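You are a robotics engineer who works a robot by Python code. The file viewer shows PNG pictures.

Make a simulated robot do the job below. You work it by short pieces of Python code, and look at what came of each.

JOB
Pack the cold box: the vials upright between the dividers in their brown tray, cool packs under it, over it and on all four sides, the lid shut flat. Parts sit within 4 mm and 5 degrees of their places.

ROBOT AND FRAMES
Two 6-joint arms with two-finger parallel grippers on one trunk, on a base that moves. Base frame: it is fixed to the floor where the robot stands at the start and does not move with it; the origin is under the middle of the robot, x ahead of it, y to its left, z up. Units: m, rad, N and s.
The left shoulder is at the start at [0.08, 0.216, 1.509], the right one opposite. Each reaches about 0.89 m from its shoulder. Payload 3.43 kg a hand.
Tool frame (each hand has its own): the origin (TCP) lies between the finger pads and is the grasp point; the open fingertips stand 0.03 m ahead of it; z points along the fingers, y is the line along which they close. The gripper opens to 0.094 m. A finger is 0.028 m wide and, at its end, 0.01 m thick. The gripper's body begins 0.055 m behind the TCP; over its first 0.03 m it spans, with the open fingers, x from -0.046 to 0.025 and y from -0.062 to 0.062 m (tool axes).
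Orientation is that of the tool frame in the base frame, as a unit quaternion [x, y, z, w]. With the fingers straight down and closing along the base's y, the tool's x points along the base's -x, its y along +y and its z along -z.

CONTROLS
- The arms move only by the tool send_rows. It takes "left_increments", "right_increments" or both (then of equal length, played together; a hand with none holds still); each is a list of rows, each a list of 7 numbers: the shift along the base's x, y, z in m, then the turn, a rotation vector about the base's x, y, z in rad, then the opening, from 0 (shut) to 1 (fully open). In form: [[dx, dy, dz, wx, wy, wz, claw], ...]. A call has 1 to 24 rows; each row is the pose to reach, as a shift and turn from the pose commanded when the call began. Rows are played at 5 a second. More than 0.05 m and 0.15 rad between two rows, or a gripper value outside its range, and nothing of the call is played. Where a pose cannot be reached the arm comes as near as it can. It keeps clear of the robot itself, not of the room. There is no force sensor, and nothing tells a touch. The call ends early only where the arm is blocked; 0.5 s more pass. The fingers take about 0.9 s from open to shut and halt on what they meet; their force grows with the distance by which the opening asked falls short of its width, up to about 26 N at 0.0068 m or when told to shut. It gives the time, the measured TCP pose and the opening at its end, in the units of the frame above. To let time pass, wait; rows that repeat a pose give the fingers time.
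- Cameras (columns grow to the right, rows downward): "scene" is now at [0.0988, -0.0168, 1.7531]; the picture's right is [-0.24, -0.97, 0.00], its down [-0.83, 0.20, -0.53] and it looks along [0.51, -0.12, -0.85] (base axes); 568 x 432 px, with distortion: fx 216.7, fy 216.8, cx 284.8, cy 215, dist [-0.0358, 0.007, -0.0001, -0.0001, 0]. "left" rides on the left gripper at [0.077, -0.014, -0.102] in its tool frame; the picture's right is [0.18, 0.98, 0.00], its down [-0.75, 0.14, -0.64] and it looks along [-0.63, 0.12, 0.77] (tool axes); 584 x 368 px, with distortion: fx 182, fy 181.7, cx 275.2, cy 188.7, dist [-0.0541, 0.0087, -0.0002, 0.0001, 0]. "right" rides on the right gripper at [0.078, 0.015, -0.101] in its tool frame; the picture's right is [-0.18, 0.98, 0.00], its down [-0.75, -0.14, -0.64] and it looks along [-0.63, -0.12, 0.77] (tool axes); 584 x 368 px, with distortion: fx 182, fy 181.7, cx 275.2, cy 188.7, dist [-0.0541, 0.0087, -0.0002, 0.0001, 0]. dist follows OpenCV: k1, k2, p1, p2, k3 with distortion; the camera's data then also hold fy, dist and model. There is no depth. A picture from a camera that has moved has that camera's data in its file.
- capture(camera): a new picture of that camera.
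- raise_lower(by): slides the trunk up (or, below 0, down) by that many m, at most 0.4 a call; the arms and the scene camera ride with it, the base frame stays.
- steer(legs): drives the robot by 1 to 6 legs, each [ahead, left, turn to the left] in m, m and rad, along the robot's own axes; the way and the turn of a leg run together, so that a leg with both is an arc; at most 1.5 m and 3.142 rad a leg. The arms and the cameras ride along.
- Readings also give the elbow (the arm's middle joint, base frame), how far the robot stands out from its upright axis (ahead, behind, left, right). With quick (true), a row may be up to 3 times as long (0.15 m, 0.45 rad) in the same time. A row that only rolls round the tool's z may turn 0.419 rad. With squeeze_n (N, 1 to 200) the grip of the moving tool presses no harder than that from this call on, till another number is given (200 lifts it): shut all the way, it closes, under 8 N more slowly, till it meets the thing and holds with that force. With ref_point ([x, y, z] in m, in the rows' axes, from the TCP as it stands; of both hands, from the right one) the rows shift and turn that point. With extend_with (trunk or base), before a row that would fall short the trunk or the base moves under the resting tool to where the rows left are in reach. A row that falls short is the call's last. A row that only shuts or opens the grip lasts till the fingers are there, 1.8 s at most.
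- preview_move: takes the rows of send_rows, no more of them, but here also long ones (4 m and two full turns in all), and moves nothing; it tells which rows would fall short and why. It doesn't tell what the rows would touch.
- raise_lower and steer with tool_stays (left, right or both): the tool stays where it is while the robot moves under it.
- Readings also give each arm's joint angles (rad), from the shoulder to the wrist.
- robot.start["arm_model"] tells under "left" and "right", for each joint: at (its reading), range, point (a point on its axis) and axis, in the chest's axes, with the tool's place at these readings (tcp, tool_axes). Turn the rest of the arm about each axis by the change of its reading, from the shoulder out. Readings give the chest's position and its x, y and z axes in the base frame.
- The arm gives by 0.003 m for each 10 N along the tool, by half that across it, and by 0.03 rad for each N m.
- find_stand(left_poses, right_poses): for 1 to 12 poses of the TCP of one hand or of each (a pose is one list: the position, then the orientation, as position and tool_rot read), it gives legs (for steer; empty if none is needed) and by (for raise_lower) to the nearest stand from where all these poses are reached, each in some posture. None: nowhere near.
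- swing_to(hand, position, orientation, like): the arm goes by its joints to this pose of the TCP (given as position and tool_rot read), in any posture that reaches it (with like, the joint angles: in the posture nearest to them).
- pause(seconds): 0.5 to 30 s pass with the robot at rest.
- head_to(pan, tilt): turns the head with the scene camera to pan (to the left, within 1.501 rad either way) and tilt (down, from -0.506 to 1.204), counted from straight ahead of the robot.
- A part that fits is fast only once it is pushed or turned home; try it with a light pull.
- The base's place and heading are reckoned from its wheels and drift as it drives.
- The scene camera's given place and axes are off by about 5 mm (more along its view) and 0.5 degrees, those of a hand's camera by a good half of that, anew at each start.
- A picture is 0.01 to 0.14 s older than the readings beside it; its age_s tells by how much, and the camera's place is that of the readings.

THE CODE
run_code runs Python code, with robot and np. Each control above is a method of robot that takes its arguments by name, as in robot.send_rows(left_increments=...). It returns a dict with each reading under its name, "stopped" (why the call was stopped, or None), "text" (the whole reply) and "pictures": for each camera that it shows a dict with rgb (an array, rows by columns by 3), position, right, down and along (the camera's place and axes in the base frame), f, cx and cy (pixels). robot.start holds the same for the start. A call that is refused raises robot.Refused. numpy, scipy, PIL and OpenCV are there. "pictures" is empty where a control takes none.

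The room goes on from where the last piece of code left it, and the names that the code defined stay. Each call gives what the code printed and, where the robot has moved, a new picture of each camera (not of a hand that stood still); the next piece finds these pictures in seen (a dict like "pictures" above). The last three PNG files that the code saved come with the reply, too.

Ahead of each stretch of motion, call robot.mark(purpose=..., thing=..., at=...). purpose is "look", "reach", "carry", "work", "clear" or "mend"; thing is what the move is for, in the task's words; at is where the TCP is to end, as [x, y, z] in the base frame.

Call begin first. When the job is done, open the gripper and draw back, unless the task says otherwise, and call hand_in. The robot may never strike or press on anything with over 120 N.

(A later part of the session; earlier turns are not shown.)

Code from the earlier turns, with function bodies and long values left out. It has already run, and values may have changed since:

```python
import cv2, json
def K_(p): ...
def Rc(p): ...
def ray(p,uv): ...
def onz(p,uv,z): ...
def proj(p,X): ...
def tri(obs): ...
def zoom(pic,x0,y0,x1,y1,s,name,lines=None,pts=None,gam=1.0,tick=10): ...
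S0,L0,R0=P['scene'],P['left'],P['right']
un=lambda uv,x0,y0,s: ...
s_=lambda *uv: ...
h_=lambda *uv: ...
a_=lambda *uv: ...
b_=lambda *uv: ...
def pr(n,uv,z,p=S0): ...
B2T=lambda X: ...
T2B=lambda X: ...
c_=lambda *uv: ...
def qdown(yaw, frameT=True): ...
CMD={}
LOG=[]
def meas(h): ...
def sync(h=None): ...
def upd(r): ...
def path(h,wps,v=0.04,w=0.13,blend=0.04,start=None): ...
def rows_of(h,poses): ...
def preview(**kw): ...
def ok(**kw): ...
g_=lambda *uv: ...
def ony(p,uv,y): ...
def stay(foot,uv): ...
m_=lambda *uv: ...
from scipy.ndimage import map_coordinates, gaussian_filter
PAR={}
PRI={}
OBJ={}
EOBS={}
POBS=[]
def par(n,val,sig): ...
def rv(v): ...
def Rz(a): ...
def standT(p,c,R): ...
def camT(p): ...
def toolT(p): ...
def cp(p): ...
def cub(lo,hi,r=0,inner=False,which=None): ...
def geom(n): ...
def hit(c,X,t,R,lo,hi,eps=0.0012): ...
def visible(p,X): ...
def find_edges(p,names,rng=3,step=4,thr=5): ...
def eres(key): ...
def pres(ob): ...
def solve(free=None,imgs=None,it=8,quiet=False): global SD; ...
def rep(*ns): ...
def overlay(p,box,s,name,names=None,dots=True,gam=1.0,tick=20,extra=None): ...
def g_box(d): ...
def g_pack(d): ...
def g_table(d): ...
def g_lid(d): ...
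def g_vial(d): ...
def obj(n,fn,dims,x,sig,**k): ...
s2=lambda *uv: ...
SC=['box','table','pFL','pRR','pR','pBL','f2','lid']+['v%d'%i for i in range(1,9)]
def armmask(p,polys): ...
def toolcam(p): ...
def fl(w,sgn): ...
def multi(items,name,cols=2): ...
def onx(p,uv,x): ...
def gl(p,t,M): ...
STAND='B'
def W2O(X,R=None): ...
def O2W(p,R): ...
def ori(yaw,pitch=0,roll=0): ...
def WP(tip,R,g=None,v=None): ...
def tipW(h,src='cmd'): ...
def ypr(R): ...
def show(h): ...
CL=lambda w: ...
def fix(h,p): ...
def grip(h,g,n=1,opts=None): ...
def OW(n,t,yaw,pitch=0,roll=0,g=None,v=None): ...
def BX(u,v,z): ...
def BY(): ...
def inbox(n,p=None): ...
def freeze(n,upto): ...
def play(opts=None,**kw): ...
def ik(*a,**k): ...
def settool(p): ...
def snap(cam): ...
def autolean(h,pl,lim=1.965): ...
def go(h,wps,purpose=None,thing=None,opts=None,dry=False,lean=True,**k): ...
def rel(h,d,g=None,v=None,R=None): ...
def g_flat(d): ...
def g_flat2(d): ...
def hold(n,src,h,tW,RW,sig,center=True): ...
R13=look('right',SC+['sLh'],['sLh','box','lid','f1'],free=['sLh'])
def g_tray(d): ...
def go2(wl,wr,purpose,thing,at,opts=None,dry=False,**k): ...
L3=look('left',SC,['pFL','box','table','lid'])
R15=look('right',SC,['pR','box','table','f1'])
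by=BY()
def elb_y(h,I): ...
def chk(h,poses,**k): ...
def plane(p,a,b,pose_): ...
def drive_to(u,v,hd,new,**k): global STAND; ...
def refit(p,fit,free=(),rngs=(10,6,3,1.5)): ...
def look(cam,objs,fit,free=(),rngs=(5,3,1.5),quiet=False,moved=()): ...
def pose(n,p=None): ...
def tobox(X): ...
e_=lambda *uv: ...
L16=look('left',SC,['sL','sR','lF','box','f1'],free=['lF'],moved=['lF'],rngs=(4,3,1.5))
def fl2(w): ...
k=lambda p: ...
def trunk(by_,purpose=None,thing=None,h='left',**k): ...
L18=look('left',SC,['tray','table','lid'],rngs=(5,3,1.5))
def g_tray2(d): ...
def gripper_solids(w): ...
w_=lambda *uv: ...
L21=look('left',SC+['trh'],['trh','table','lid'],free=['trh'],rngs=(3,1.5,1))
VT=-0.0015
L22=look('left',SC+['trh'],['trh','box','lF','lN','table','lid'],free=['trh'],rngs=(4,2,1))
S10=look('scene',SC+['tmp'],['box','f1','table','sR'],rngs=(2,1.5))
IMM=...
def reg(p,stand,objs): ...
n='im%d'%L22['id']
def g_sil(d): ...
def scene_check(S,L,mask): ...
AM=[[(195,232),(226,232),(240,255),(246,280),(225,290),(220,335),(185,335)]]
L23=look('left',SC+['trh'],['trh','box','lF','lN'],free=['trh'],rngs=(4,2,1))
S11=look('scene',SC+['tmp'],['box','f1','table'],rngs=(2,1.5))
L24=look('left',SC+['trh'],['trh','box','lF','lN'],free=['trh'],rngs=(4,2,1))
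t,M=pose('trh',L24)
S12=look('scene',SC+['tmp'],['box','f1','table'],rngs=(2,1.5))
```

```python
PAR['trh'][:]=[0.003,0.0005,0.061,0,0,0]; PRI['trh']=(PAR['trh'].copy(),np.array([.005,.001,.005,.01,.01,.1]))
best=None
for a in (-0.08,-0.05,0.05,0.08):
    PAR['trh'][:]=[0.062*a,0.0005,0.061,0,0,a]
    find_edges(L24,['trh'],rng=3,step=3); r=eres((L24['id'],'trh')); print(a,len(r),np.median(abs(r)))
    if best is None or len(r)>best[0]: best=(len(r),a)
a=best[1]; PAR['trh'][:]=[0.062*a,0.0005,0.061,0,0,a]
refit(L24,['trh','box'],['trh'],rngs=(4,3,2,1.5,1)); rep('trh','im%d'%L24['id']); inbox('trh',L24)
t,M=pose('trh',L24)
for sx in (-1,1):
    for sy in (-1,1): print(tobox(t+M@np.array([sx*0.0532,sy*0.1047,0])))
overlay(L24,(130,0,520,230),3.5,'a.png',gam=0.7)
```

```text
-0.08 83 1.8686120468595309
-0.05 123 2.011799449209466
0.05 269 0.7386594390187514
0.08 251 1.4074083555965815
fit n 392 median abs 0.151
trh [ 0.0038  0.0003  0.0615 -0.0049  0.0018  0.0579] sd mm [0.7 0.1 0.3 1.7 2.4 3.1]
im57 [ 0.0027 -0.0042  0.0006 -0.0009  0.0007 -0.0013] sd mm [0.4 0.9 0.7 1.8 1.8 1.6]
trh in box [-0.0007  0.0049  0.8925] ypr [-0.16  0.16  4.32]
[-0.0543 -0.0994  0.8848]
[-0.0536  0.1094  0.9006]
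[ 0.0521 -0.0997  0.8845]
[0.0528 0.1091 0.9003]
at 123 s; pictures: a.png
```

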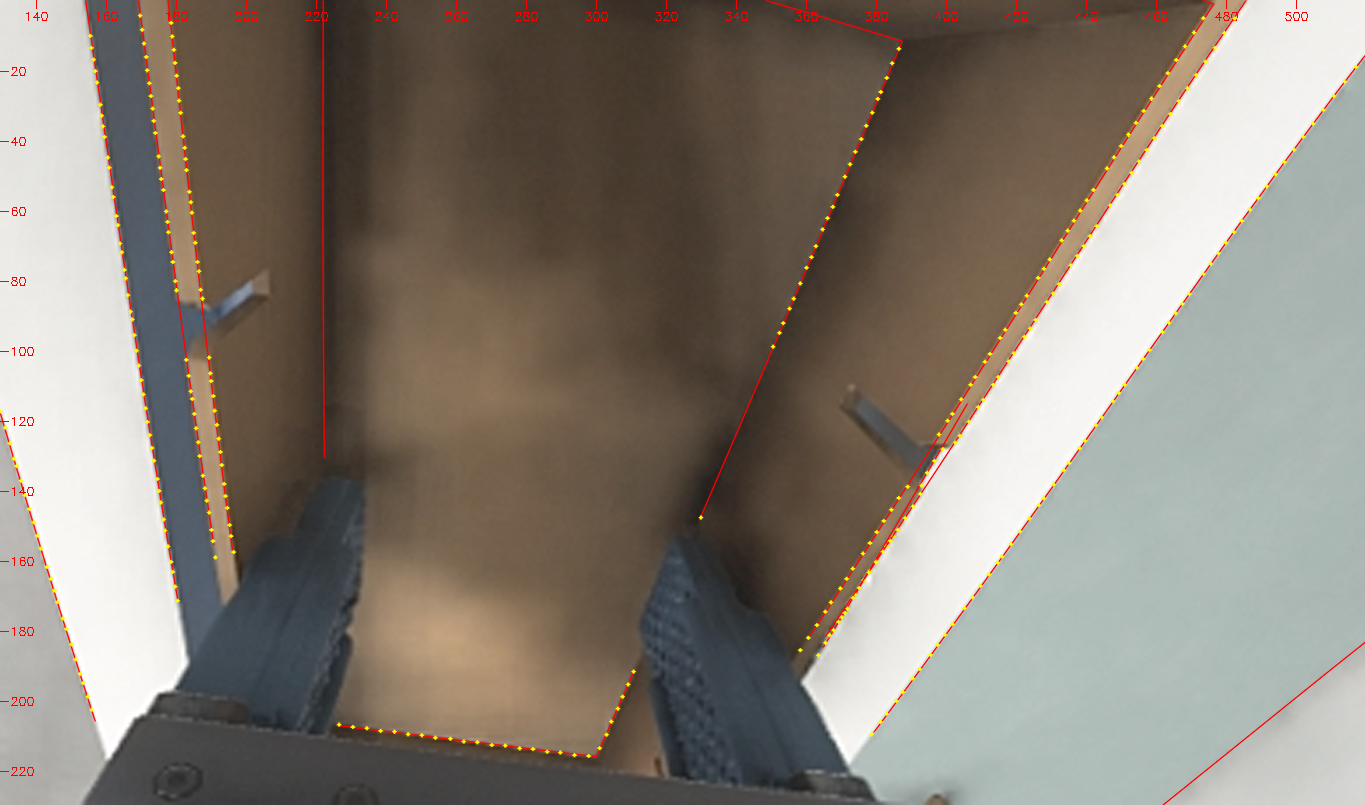

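```python
fix('left',L24)
go('left',[OW('trh',BX(-0.0003,0.003,0.897),by,0,3.2,v=0.004),OW('trh',BX(0,-0.0028,0.8985),by,0,2.0,v=0.003),OW('trh',BX(0,-0.0028,0.884),by,0,0.5,v=0.005)],'mend','brown tray')
PRI['trh']=(PAR['trh'].copy(),np.array([.003,.001,.003,.01,.01,.05]))
L25=look('left',SC+['trh'],['trh','box'],free=['trh'],rngs=(4,3,2,1)); rep('trh','im%d'%L25['id']); inbox('trh',L25)
t,M=pose('trh',L25); obj('tmp',g_sil,'dtray',np.r_[t,0,0,0],0,R0=M)
S13=look('scene',SC+['tmp'],['box','f1','table'],rngs=(2,1.5)); scene_check(S13,L25,AM); EOBS.pop((S13['id'],'tmp'))
overlay(L25,(60,0,584,260),2.5,'a.png',gam=0.8); zoom(S13,205,228,290,330,9,'c.png',gam=0.7)
```

```text
fix left [-0.6  3.   2.1] [-0.21  0.98 -0.07]
chk left n 7 reach 0.228 bend 1.754 roll -0.52 -0.51 elbow z 1.142 elbow y 0.225
PREVIEW every row is in reach
left tip [0.6349 0.146  0.9162] ypr [-90.31  -3.21  -0.04] w 0.0707 | err mm,mrad [-2.6 -4.7  0.6 -6.8  2.8  4.4] | q [-0.389, -0.195, 0.0, 1.908, 0.026, -1.663, -0.497] chest 1.5051 t 124.8
fit n 449 median abs 0.135
trh [ 0.0044  0.0003  0.0614 -0.0052  0.0028  0.0669] sd mm [0.1 0.1 0.1 1.7 2.4 1.7]
im59 [ 0.0024 -0.0025 -0.0014 -0.0019  0.0006 -0.0029] sd mm [0.4 0.9 0.8 1.6 1.5 1.6]
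trh in box [-0.001  -0.004   0.8826] ypr [0.33 0.09 0.49]
fit n 251 median abs 0.275
tmp in box [-0.0008 -0.0058  0.8827] ypr [0.33 0.09 0.49]
tmp [0.6371 0.15   0.8827 0.     0.     0.    ] sd mm [0.6 0.7 0.7 0.  0.  0. ]
at 125 s; pictures: scene, left, a.png, c.png
```

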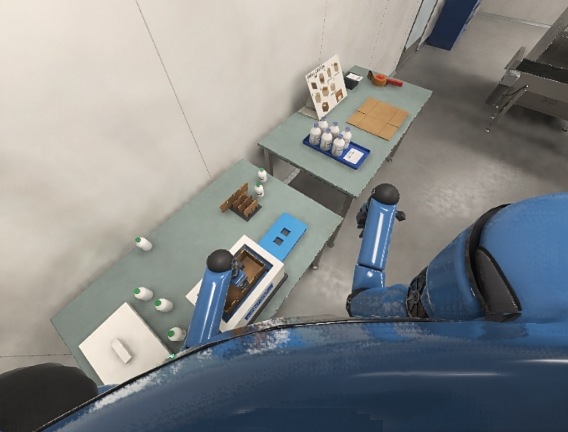

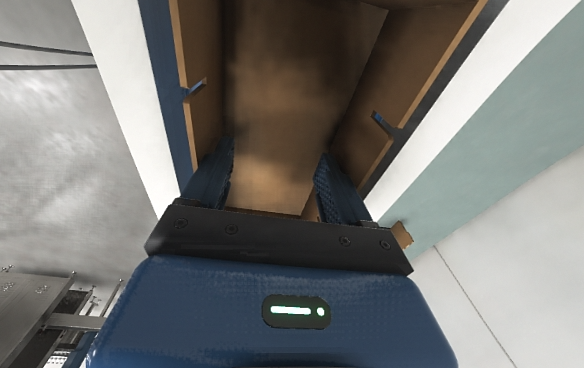

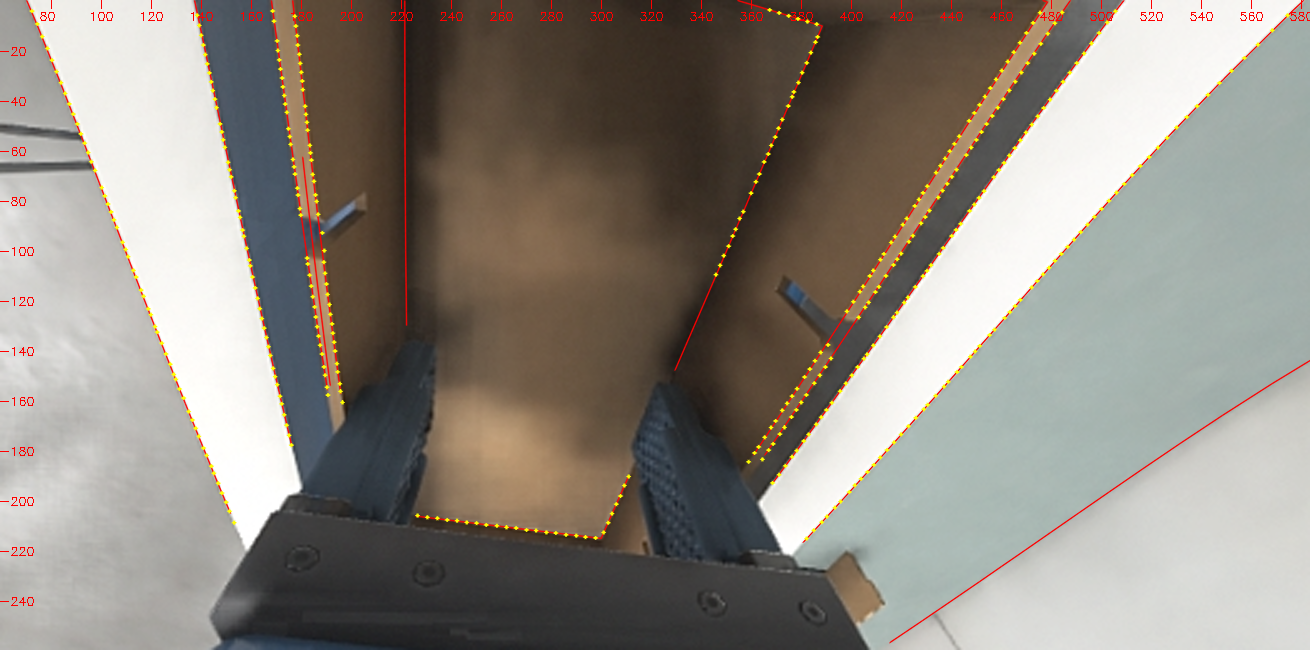

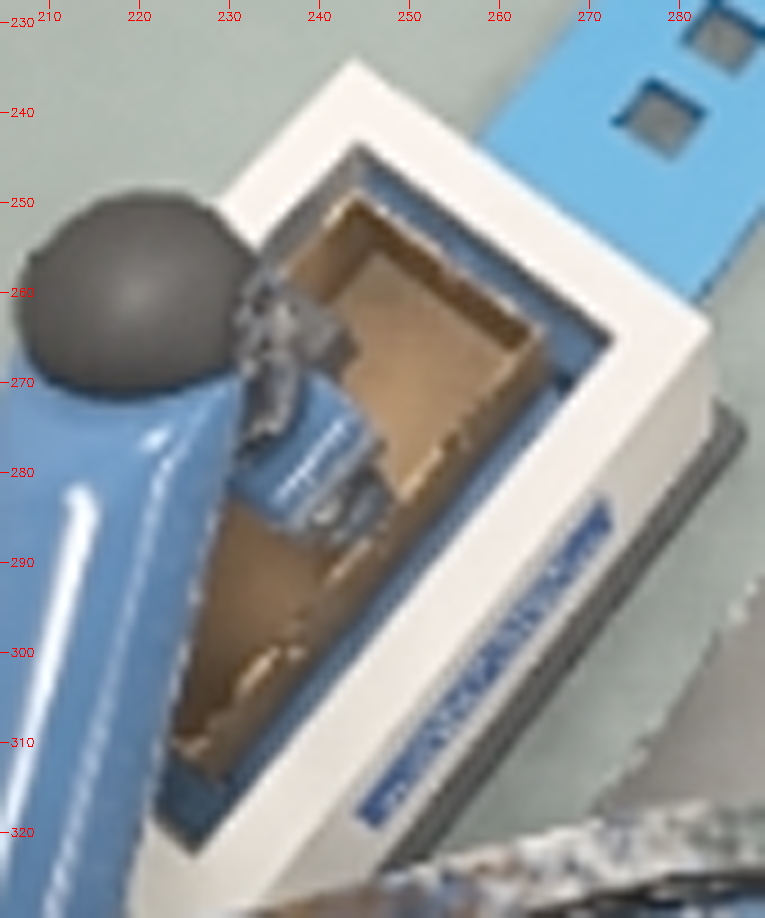

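```python
fix('left',L25)
go('left',[OW('trh',BX(0,-0.003,0.86),by,0,0,v=0.012),OW('trh',BX(0,-0.0027,0.815),by,0,0,v=0.018),OW('trh',BX(0,-0.0025,0.7995),by,0,0,v=0.008)],'carry','brown tray')
L26=look('left',SC+['trh'],['trh','box','lF','lN'],free=['trh'],rngs=(4,3,2,1)); rep('trh','im%d'%L26['id']); x,a=inbox('trh',L26)
overlay(L26,(60,0,584,260),2.5,'a.png',gam=0.7)
assert x[2]<0.803 and abs(a[2])<1.2
robot.mark(purpose='clear',thing='brown tray',at=[float(x) for x in CMD['left'][0]+[0,0,0.15]])
grip('left',CL(0.05))
go('left',[rel('left',[0,0,0.05],None,0.03),WP(BX(0.005,0,0.93),ori(-85,-2)),WP(BX(0.05,0,0.995),ori(-45,0))],'clear','brown tray')
obj('trB',g_tray2,'dtray',np.r_[BX(0,-0.001,0.7995),PAR['box'][3],0,0],[.003,.003,.001,.02,0,0]); SC.append('trB')
L27=look('left',SC,['trB','box','lF','sR','sL','f1'],free=['trB'],rngs=(3,2,1)); inbox('trB')
overlay(L27,(80,0,500,210),3.4,'b.png',gam=0.7)
```

```text
fix left [-1.  -1.5 -1.4] [ 0.32 -0.52 -0.03]
chk left n 8 reach 0.162 bend 1.633 roll -0.54 -0.52 elbow z 1.142 elbow y 0.225
PREVIEW every row is in reach
left tip [0.6346 0.1497 0.8328] ypr [-90.99  -3.73   0.32] w 0.0706 | err mm,mrad [-3.  -1.3  1.6  1.8 -2.4 -6.8] | q [-0.38, -0.185, 0.0, 1.637, 0.028, -1.395, -0.522] chest 1.5052 t 126.7
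fit n 422 median abs 0.166
trh [ 0.0044  0.0003  0.0614 -0.0057  0.0024  0.0672] sd mm [0.1 0.1 0.1 1.7 2.2 1.7]
im61 [ 0.0026 -0.0038 -0.0003  0.0011  0.0022  0.0004] sd mm [0.2 0.9 0.8 0.8 1.1 1.8]
trh in box [-0.0008 -0.0001  0.7998] ypr [-0.2  -0.14  0.18]
left tip [0.6348 0.1502 0.8317] ypr [-90.83  -4.05   0.37] w 0.0496 | err mm,mrad [-2.8 -0.8  0.5 -3.8 -3.2 -4. ] | q [-0.379, -0.188, 0.0, 1.637, 0.03, -1.388, -0.524] chest 1.5051 t 127.8
lean deg [0.  0.  0.  0.  0.  0.  0.  0.  0.  0.2]
chk left n 10 reach 0.176 bend 1.965 roll -0.54 0.14 elbow z 1.141 elbow y 0.213
PREVIEW every row is in reach
left tip [0.6864 0.156  0.9967] ypr [-45.2   -0.38  -0.17] w 0.0496 | err mm,mrad [-1.7  0.6  1.7 -3.5 -0.1 -3.5] | q [-0.25, -0.075, 0.0, 2.053, 0.002, -1.97, 0.15] chest 1.5051 t 130.3
fit n 525 median abs 0.243
trB in box [0.0025 0.0005 0.7979] ypr [-0.98  0.    0.  ]
at 130 s; pictures: scene, left, a.png, b.png
```

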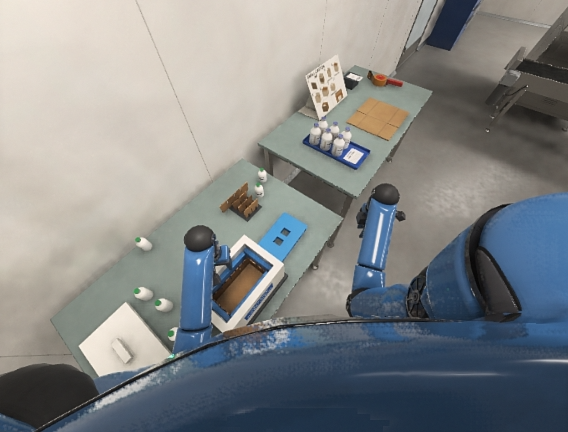

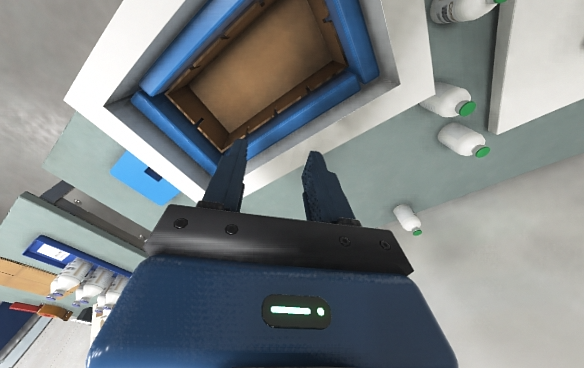

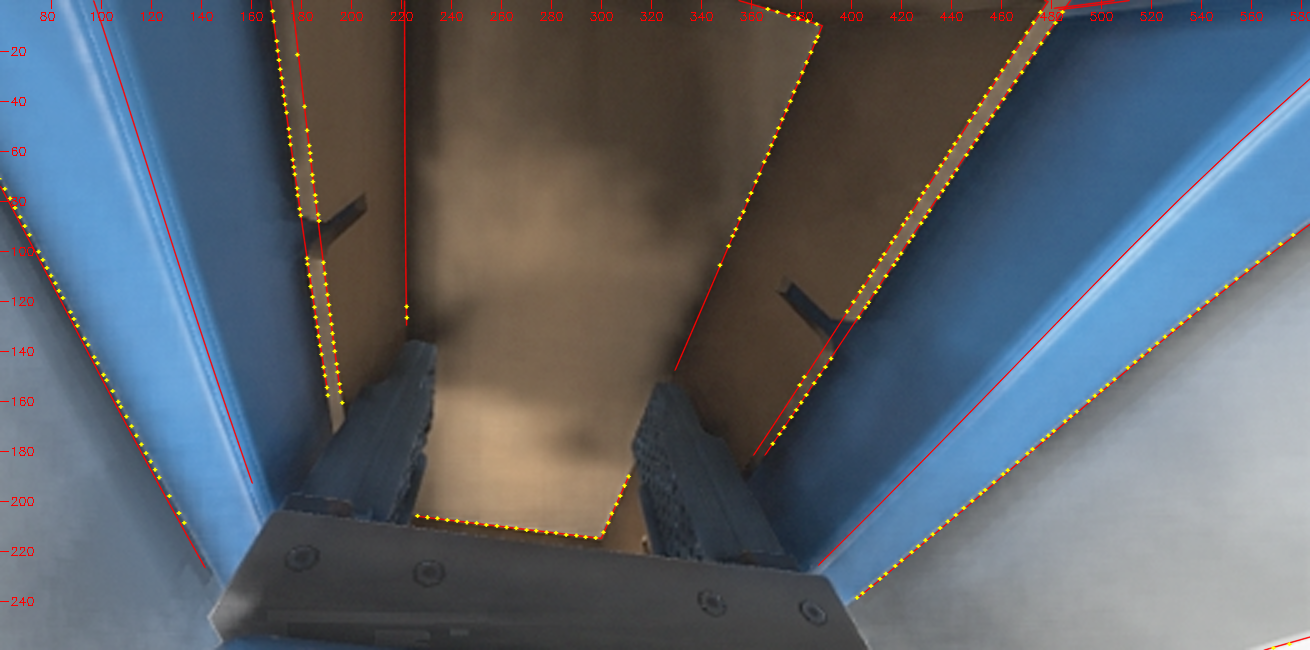

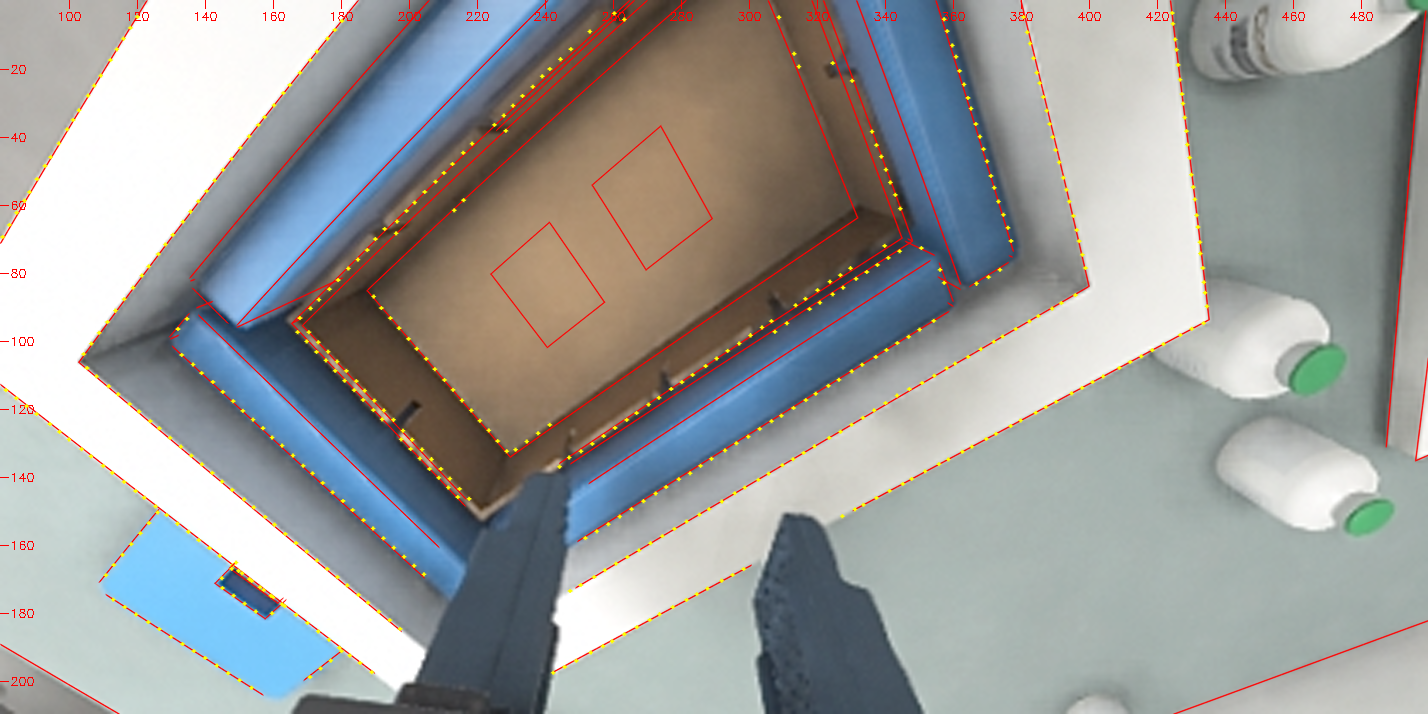

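```python
src=open('fit.py').read()
i0=src.index('def find_edges'); i1=src.index('def eres')
fe=src[i0:i1].replace("g=np.linalg.norm(pr_[4:]-pr_[:-4],axis=1)/1.732; dd=ds[2:-2]",
"""g=np.linalg.norm(pr_[4:]-pr_[:-4],axis=1)/1.732; dd=ds[2:-2]
                if r<0:
                    wpx=max(1.6,0.9*0.003*p['f']/np.linalg.norm((A+B)/2-c)); gg=[]
                    for o_ in (-wpx,0,wpx):
                        P_=pts[2:-2]+o_*nn; gg.append(map_coordinates(p['f32'][...,0],[P_[...,1],P_[...,0]],order=1).mean(1))
                    g=np.clip(gg[1]-(gg[0]+gg[2])/2,0,None)*(gg[1]>np.maximum(gg[0],gg[2])-2)""")
exec(fe)
def ridge(A,B): return (np.array(A,float),np.array(B,float),-1e-9,np.zeros(3),np.zeros(3))
SL=0.0515
def g_trayR(d):
    a,b,h,t,fl=d[:5]; am,bm=a-t/2,b-t/2; E=[]
    for s in (-1,1):
        for y0,y1 in ((-bm,-SL-.004),(-SL+.004,-.004),(.004,SL-.004),(SL+.004,bm)): E.append(ridge([s*am,y0,h],[s*am,y1,h]))
        for x0,x1 in ((-am,-.004),(.004,am)): E.append(ridge([x0,s*bm,h],[x1,s*bm,h]))
    E+=cub([-a+t,-b+t,fl],[a-t,b-t,h],which=['bot'])
    return E,g_tray2(d)[1]
OBJ['trB']['fn']=g_trayR; PAR['trB'][:]=np.r_[BX(-0.0008,0,0.7995),PAR['box'][3],0,0]; PRI['trB']=(PAR['trB'].copy(),np.array([.003,.003,.001,.02,0,0]))
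SC.remove('f2b'); L27['objs'].remove('f2b')
for n in ('sL','sR','lN'): freeze(n,L27['id'])
refit(L27,['trB','box','lF','sR','sL','lN','f1'],['trB','sL','sR','lN'],rngs=(2.5,2,1.5))
for n in ('trB','sL','sR','lN','lF'): inbox(n)
overlay(L27,(110,0,410,190),4.8,'b.png',gam=0.7)
```

```text
fit n 576 median abs 0.135
trB in box [-0.0006  0.0015  0.799 ] ypr [-0.27  0.    0.  ]
sL in box [-0.001   0.1149  0.7997] ypr [90.12  0.    0.  ]
sR in box [ 0.0024 -0.1171  0.8001] ypr [89.92  0.    0.  ]
lN in box [-0.0658  0.0008  0.7983] ypr [-0.43  0.    0.  ]
lF in box [0.0656 0.0002 0.7994] ypr [-0.08  0.    0.  ]
at 130 s; pictures: b.png
```

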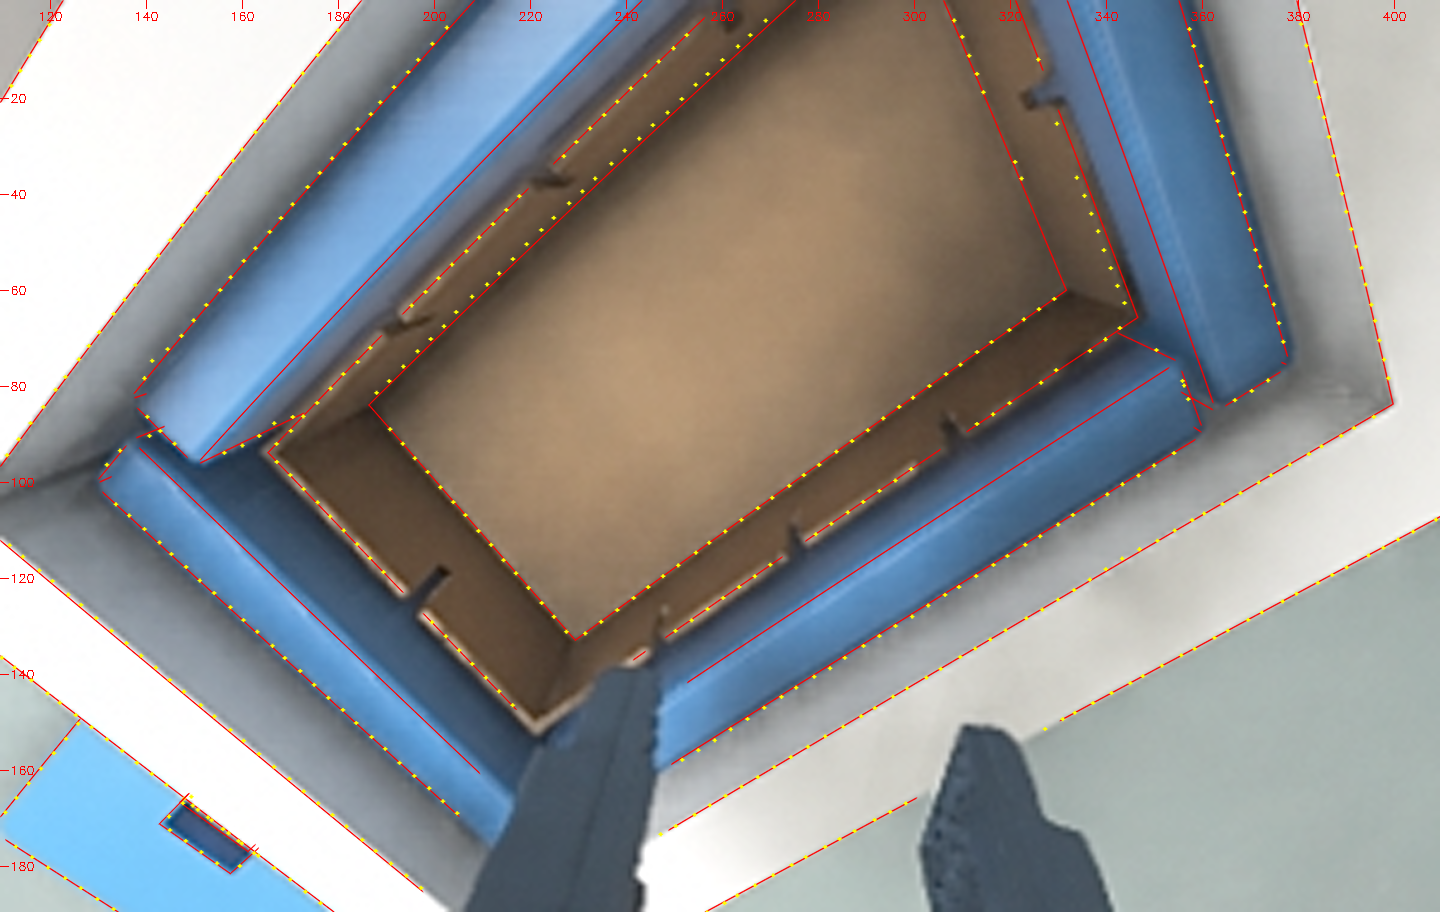

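```python
par('dvial',[0.0225,0.093,0.011,0.07],[0,.005,0,0])
def cap_poly(p,n):
    t,M=pose(n,p); r,h,rc,hs=PAR['dvial']; a=np.linspace(0,2*np.pi,24,endpoint=False)
    X=np.concatenate([np.c_[rc*np.cos(a),rc*np.sin(a),np.full(24,z)] for z in (h,h-0.003)])@M.T+t
    q=cp(p); cc=(X-q['position'])@Rc(q)
    if (cc[:,2]<0.02).any() or (np.hypot(cc[:,0],cc[:,1])>2.3*cc[:,2]).any(): return None
    uv=proj(q,X); H=cv2.convexHull(uv.astype(np.float32)); m=cv2.moments(H)
    return np.array([m['m10'],m['m01']])/m['m00'],m['m00'],uv,proj(q,t+M@np.array([0,0,h]))[0]
def find_caps(p,names,rng=6,verbose=False):
    im=p['rgb'].astype(float); g=(im[...,1]-np.maximum(im[...,0],im[...,2]))/(im.sum(2)/3+20)
    nl,lab,stt,cen=cv2.connectedComponentsWithStats((g>0.16).astype(np.uint8)); H,W=g.shape; out={}
    POBS[:]=[o for o in POBS if not(o[0]==p['id'] and o[1] in names)]
    for n in names:
        c=cap_poly(p,n)
        if c is None or nl<2: continue
        cen0,area,uv,top=c
        if uv.min()<2 or uv[:,0].max()>W-3 or uv[:,1].max()>H-3: continue
        d=np.linalg.norm(cen[1:]-cen0,axis=1); i=d.argmin()+1
        if d.min()>rng+0.25*np.sqrt(area): continue
        m=lab==i; pk=np.percentile(g[m],75); md=cv2.dilate(m.astype(np.uint8),np.ones((5,5),np.uint8))>0
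        w=np.clip((g/pk-0.2)/0.6,0,1)*md; A=w.sum(); ys,xs=np.nonzero(md); cx=np.array([(w[md]*xs).sum(),(w[md]*ys).sum()])/A
        out[n]=(A/area,area)
        if 0.7<A/area<1.35: POBS.append((p['id'],n,(lambda d:[0,0,d[1]]),cx+(top-cen0),0.35))
    return out
VN=['v%d'%i for i in range(1,9)]; PP=[p_ for p_ in LOG if 'Rc' in p_ and 'im%d'%p_['id'] in PAR and p_ is not S0]
for it in range(2):
    rat=[]
    for p_ in PP: rat+=[v for v in find_caps(p_,VN).values() if v[1]>150]
    solve(free=VN+['dvial']); print(np.round(np.percentile([r[0] for r in rat],[10,50,90]),3),len(POBS))
    PAR['dvial'][2]*=np.sqrt(np.median([r[0] for r in rat]))
rep('dvial',*VN)
def vlines(n,p=None,prof=((0.0225,0),(0.0225,0.06))):
    t,M=pose(n,p); a=np.linspace(0,2*np.pi,17); L=[]
    for r,z in prof:
        X=np.c_[r*np.cos(a),r*np.sin(a),np.full(17,z)]@M.T+t; L+=[(X[i],X[i+1]) for i in range(16)]
    return L
prof=((0.0225,0.002),(0.0225,0.062),(0.010,0.080),(PAR['dvial'][2],PAR['dvial'][1]))
multi([(cp(L3),(385,150,465,240),7,dict(lines=vlines('v4',None,prof))),(cp(R13),(355,115,435,185),7,dict(lines=vlines('v4',None,prof))),(cp(R15),(135,60,215,140),7,dict(lines=vlines('v7',None,prof))),(cp(L18),(120,150,200,230),7,dict(lines=vlines('v2',None,prof)))],'a.png',2)
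```

```text
fit n 348 median abs 0.701
[0.81 0.85 0.91] 182
fit n 312 median abs 0.725
[0.956 1.045 1.079] 164
dvial [0.0225 0.0923 0.0104 0.07  ] sd mm [0.  0.1 0.  0. ]
v1 [1.1612 0.2901 0.75   0.     0.     0.    ] sd mm [0.3 0.2 0.  0.  0.  0. ]
v2 [0.9616 0.4281 0.75   0.     0.     0.    ] sd mm [0.1 0.1 0.  0.  0.  0. ]
v3 [0.8533 0.4032 0.75   0.     0.     0.    ] sd mm [0.2 0.2 0.  0.  0.  0. ]
v4 [0.7241 0.4394 0.75   0.     0.     0.    ] sd mm [0.2 0.2 0.  0.  0.  0. ]
v5 [0.5777 0.6089 0.75   0.     0.     0.    ] sd mm [0.2 0.3 0.  0.  0.  0. ]
v6 [0.5833 0.4346 0.75   0.     0.     0.    ] sd mm [0.1 0.2 0.  0.  0.  0. ]
v7 [ 0.926  -0.2936  0.75    0.      0.      0.    ] sd mm [0.2 0.2 0.  0.  0.  0. ]
v8 [ 0.9822 -0.3902  0.75    0.      0.      0.    ] sd mm [0.8 0.7 0.  0.  0.  0. ]
at 130 s; pictures: a.png
```

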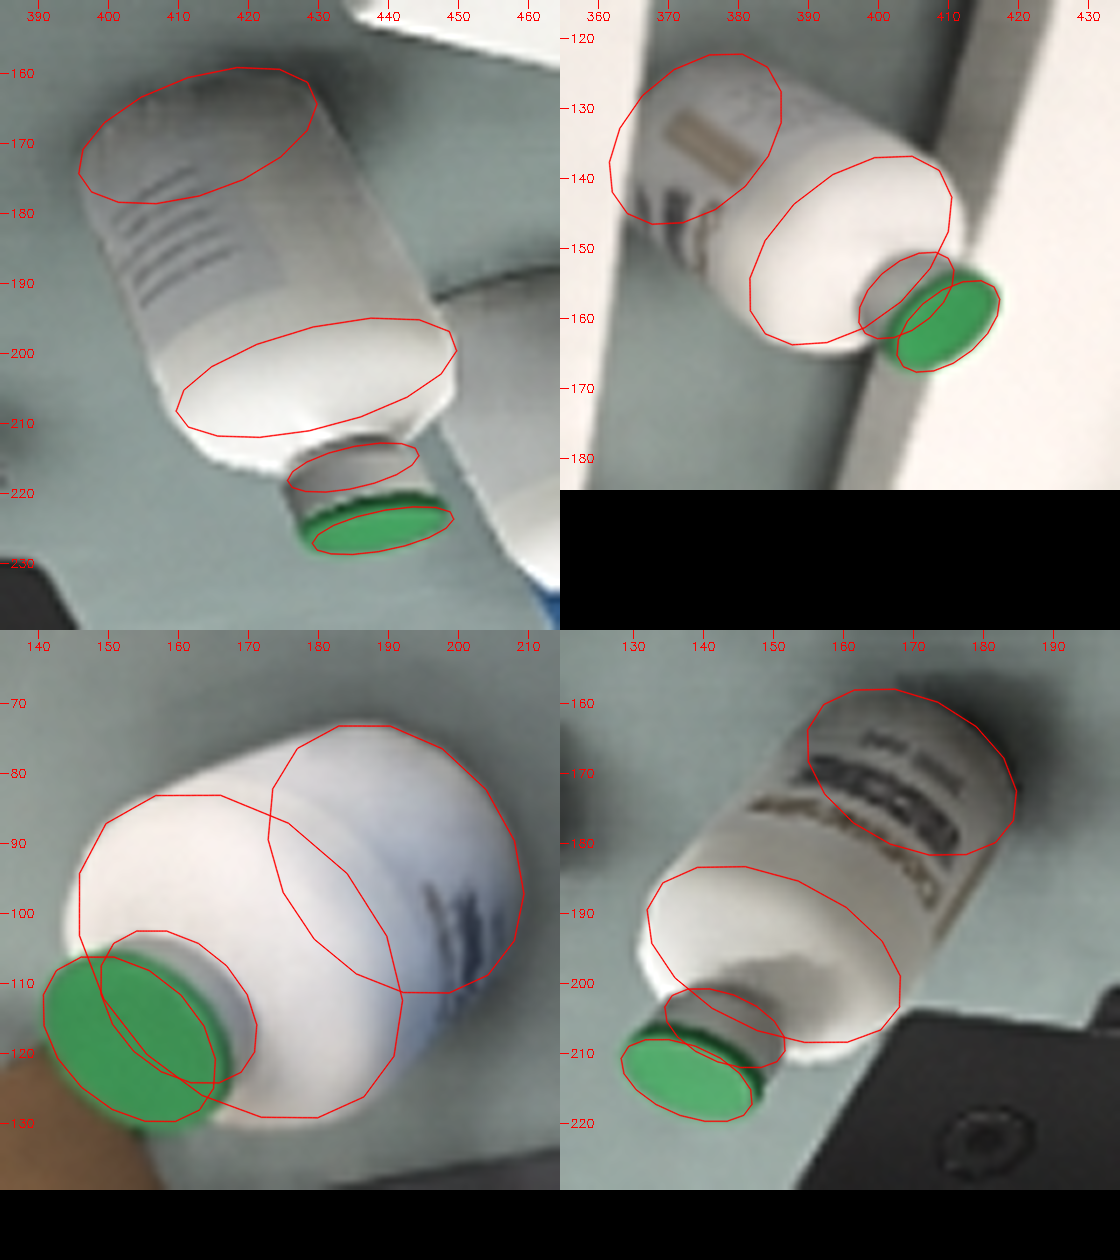

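```python
PAR['dvial'][:]=[0.0225,0.0923,0.0105,0.068]
fix('left',L27); v=PAR['v1']; VTOP=0.75+PAR['dvial'][1]; Rv=ori(-10,-14)
go('left',[WP([0.92,0.22,1.035],ori(-20,-10),CL(0.042)),WP([v[0],v[1],VTOP+0.022+0.18],Rv)],'reach','vial')
trunk(-0.18,'reach','vial')
def vlook(h,n,fit,objs=None):
    p=look(h,objs or SC,fit,quiet=True) if fit else None
    if p is None: p=snap(h); reg(p,STAND,objs or SC)
    o=find_caps(p,[k for k in VN if k in p['objs']],rng=10); solve(free=['im%d'%p['id']],imgs=[p['id']],quiet=True)
    t,M=toolT(p); print('caps',{k:round(v[0],2) for k,v in o.items()},'cap in tool',(PAR[n][:3]+[0,0,PAR['dvial'][1]]-t)@M,'im',PAR['im%d'%p['id']]); return p
L28=vlook('left','v1',['table'])
zoom(cp(L28),170,60,390,230,5,'a.png',lines=vlines('v1',None,prof))
```

```text
fix left [-0.7  4.9  1. ] [-0.27 -0.46 -0.31]
chk left n 14 reach 0.022 bend 1.957 roll 0.01 0.11 elbow z 1.141 elbow y 0.213
PREVIEW every row is in reach
left tip [1.1598 0.2856 1.046 ] ypr [-10.08 -13.54   0.39] w 0.0426 | err mm,mrad [-1.4 -4.5  1.7  7.9  6.8  0.2] | q [0.497, 0.855, 0.0, 0.768, -0.01, -1.384, 0.016] chest 1.5051 t 133.5
trunk -0.1791 None t 136.3
left tip [1.1578 0.2862 0.8666] ypr [-10.1  -13.73   0.56] w 0.0426 | err mm,mrad [-3.5 -3.9  2.3 10.1  3.   0.6] | q [0.496, 0.852, 0.0, 0.773, -0.01, -1.382, 0.017] chest 1.326 t 136.3
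right tip [ 0.3533 -0.2693  0.8193] ypr [37.52  0.47 -0.04] w 0.03 | err mm,mrad [ 3.3  0.7  1.8 -5.6  6.1 -8.3] | q [0.524, 0.065, 0.0, 1.897, -0.009, -1.96, -1.871] chest 1.326 t 136.3
caps {'v1': np.float64(0.99)} cap in tool [0.0019 0.0022 0.0529] im [ 0.0008 -0.0041  0.0001 -0.0039  0.0014 -0.002 ]
at 136 s; pictures: scene, right, left, a.png
```

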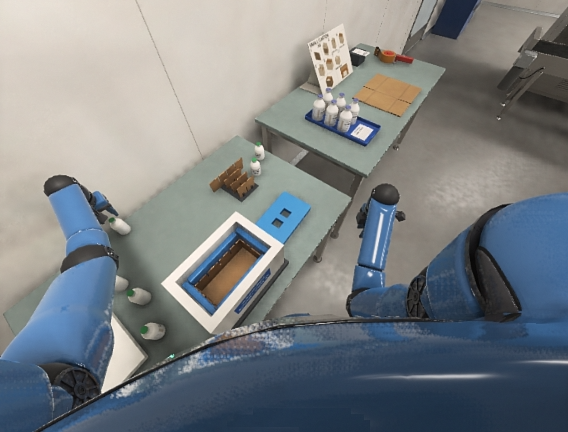

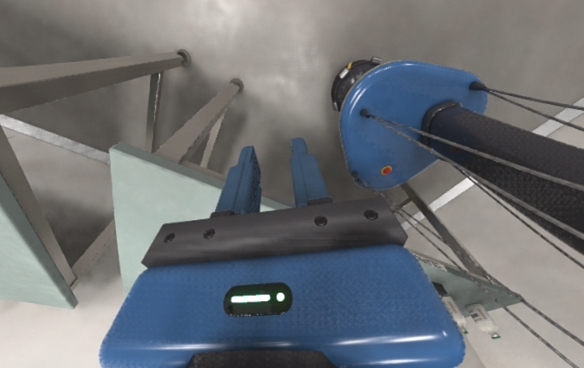

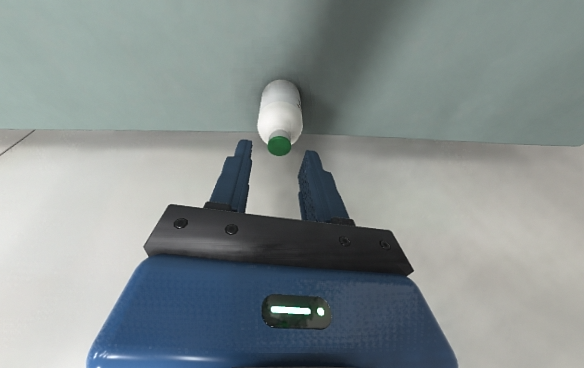

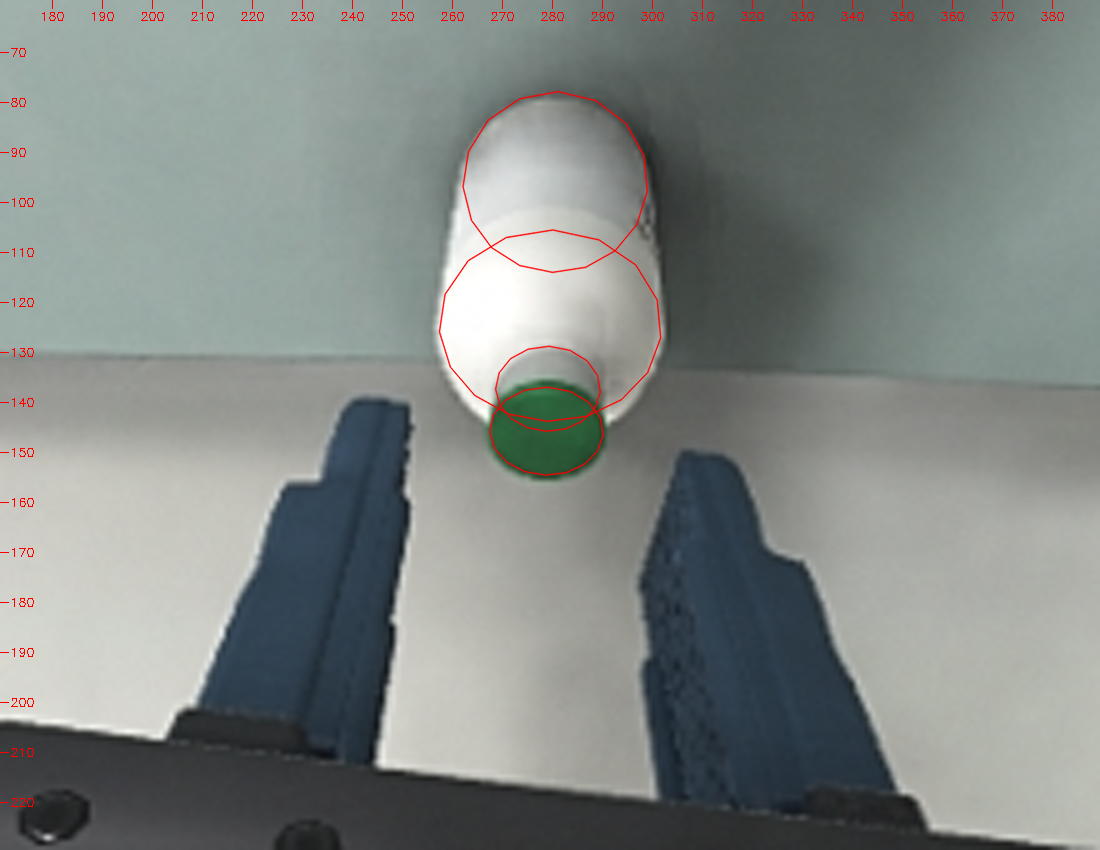

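```python
fix('left',L28)
go('left',[WP([v[0],v[1],VTOP-0.009],Rv,None,0.012)],'reach','vial')
tW,RW=tipW('left'); grip('left',0)
def holdv(n,h,tW,RW):
    t,M=pose(n); c=tW-0.03*RW[:,2]; x=RW.T@(t-c); x[1]=0
    yaw=np.radians(ypr(RW)[0]); obj(n+'h',g_vial,'dvial',np.r_[x,0,0,0],[.003,.001,.001,0,.02,.03],hand=True,R0=RW.T@Rz(yaw)); SC.remove(n); VN.remove(n); print(n,x)
holdv('v1','left',tW,RW)
trunk(0.125,'carry','vial')
go('left',[OW('v1h',[1.05,0.28,0.94],-12),OW('v1h',[0.84,0.25,0.958],-25)],'carry','vial')
L29=snap('left'); reg(L29,STAND,SC+['v1h'])
zoom(cp(L29),190,40,370,220,5,'a.png',lines=vlines('v1h',L29,prof))
```

```text
fix left [-4.1 -1.7  0.6] [-0.04 -0.11  0.39]
chk left n 4 reach 0.01 bend 1.348 roll 0.01 0.01 elbow z 1.116 elbow y 0.359
PREVIEW every row is in reach
left tip [1.1629 0.2865 0.8344] ypr [ -9.89 -13.39  -0.03] w 0.0426 | err mm,mrad [ 1.6 -3.6  1.1  1.4 10.5  1.8] | q [0.503, 0.922, 0.0, 0.532, -0.003, -1.22, 0.012] chest 1.3259 t 137.4
left tip [1.1646 0.2867 0.837 ] ypr [ -9.89 -13.39  -0.03] w 0.021 | err mm,mrad [ 3.3 -3.4  3.7  1.4 10.5  1.8] | q [0.503, 0.927, 0.0, 0.525, -0.002, -1.22, 0.012] chest 1.3259 t 138.4
v1 [0.0202 0.     0.1108]
trunk 0.123 None t 140.5
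left tip [1.1638 0.2866 0.9594] ypr [ -9.89 -13.39  -0.03] w 0.021 | err mm,mrad [ 2.6 -3.5  1.1  1.4 10.5  1.8] | q [0.501, 0.923, 0.0, 0.536, -0.003, -1.225, 0.012] chest 1.4489 t 140.5
right tip [ 0.3545 -0.2689  0.9434] ypr [37.52  0.47 -0.04] w 0.03 | err mm,mrad [ 4.5  1.1  0.9 -5.6  6.1 -8.3] | q [0.522, 0.066, 0.0, 1.899, -0.009, -1.962, -1.869] chest 1.4489 t 140.5
lean deg [0.  0.  0.  0.  0.  0.  0.  1.6 3.4 4.1]
chk left n 10 reach 0.033 bend 1.965 roll -0.01 0.02 elbow z 1.087 elbow y 0.226
PREVIEW every row is in reach
left tip [0.8431 0.2466 1.0403] ypr [-24.53 -17.64  -0.19] w 0.021 | err mm,mrad [ 1.2 -2.5 -1.6  0.7  9.   7.2] | q [0.241, 0.021, 0.0, 2.253, -0.003, -1.967, 0.014] chest 1.4489 t 143.1
at 143 s; pictures: scene, right, left, a.png
```

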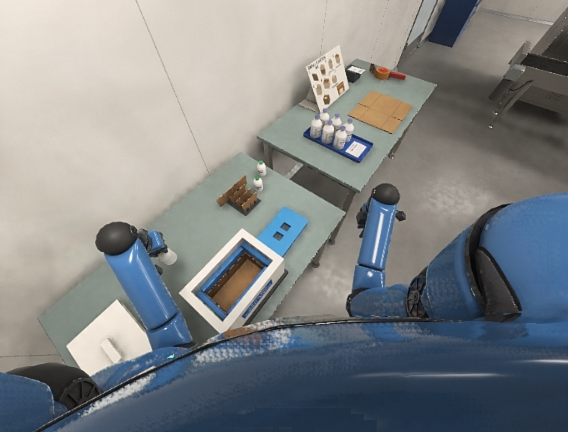

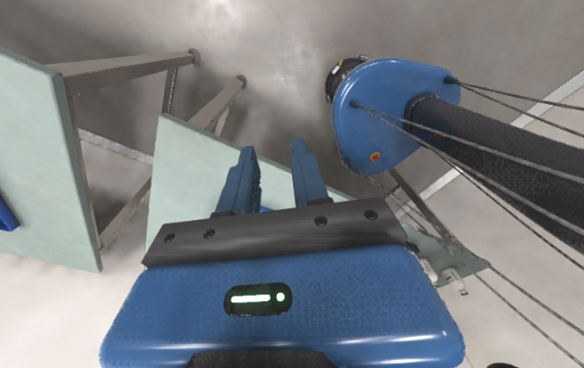

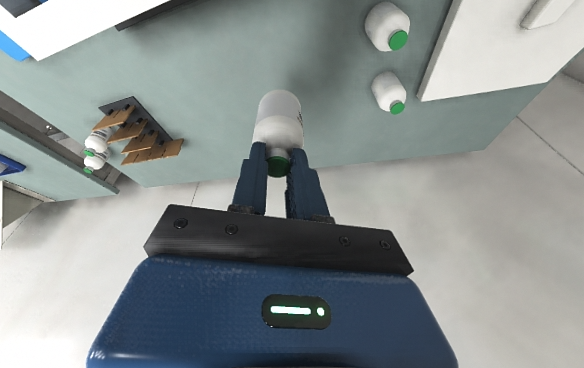

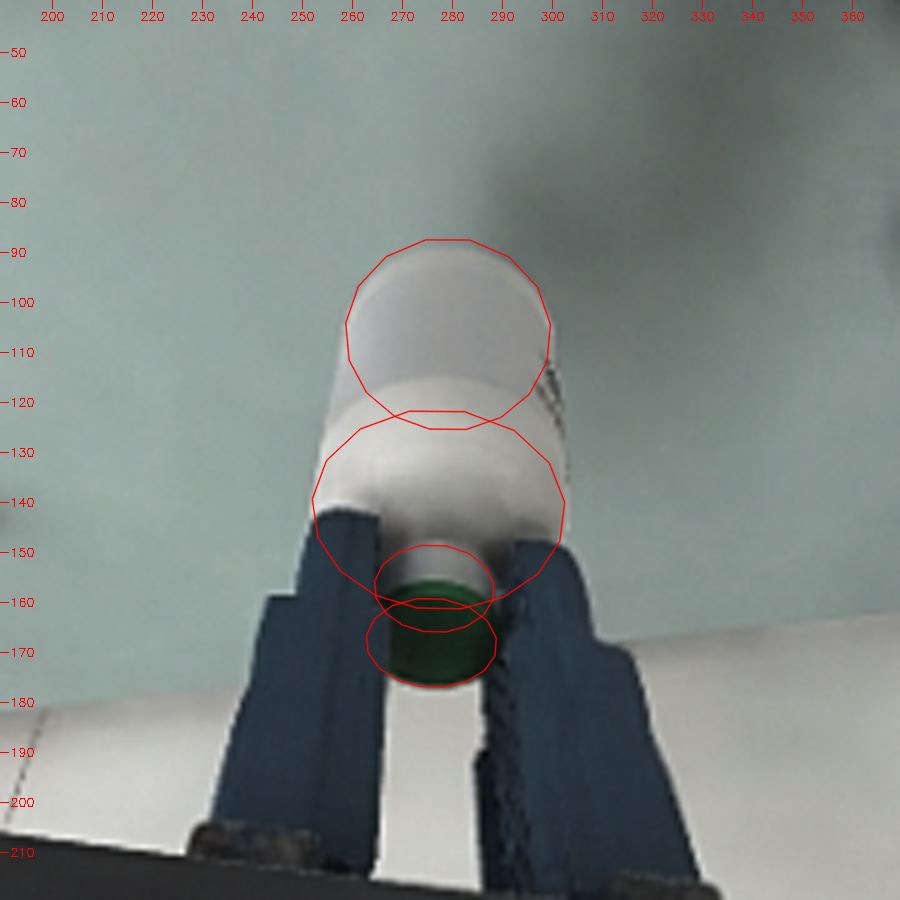

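```python
robot.mark(purpose='reach',thing='long divider',at=[float(x) for x in W2O([0.79,-0.2,0.975])])
drive_to(0.32,0.11,12,'C')
S14=look('scene',SC,['box','table','f1','lid'],free=['stC'],rngs=(6,4,2,1.5)); rep('stC')
R22=look('right',SC,['box','f1','table'],rngs=(5,3,1.5)); L30=look('left',SC+['v1h'],['box','lid','table','sL'],rngs=(5,3,1.5))
solve(free=['stC']+['im%d'%p_['id'] for p_ in (S14,R22,L30)],imgs=[p_['id'] for p_ in (S14,R22,L30)]); rep('stC',*['im%d'%p_['id'] for p_ in (S14,R22,L30)])
show('left');show('right')
zoom(R22,60,0,330,230,5,'a.png',gam=0.7); zoom(L16,55,135,175,230,11,'b.png',gam=0.7); zoom(R15,100,115,270,225,8,'c.png',gam=0.7)
```

```text
leg [0.06775501416152803, -0.1803009508633133, 0.8958545492305152]
stopped None t 145.7
base T [0.3184 0.1061 0.    ] 13.15690094625718
fit n 361 median abs 0.238
stC [ 0.0056 -0.0006 -0.0094] sd mm [1.4 1.4 2.1]
fit n 333 median abs 0.292
fit n 186 median abs 0.313
fit n 880 median abs 0.273
stC [ 0.0051 -0.004  -0.0128] sd mm [0.8 0.8 1.3]
im65 [-0.0014 -0.0007 -0.0003 -0.0038 -0.0007 -0.0031] sd mm [0.8 0.8 0.6 1.  0.9 1.3]
im66 [ 0.0001 -0.0008 -0.0022  0.0038 -0.001   0.0023] sd mm [0.9 0.7 0.5 1.2 1.1 1.2]
im67 [ 0.0005 -0.0049  0.0001  0.0037  0.0054  0.0006] sd mm [0.9 0.8 0.8 1.8 1.8 1.1]
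left tip [0.6986 0.5043 1.0413] ypr [ 26.94 -17.65  -0.13] w 0.021 | err mm,mrad [0. 0. 0. 0. 0. 0.] | q [0.241, 0.023, 0.0, 2.251, -0.003, -1.967, 0.014] chest 1.4496 t 145.7
right tip [ 0.7969 -0.2023  0.9433] ypr [89.22  0.48 -0.08] w 0.03 | err mm,mrad [0. 0. 0. 0. 0. 0.] | q [0.525, 0.066, 0.0, 1.901, -0.01, -1.965, -1.871] chest 1.4496 t 145.7
at 146 s; pictures: scene, right, left, a.png, b.png, c.png
```

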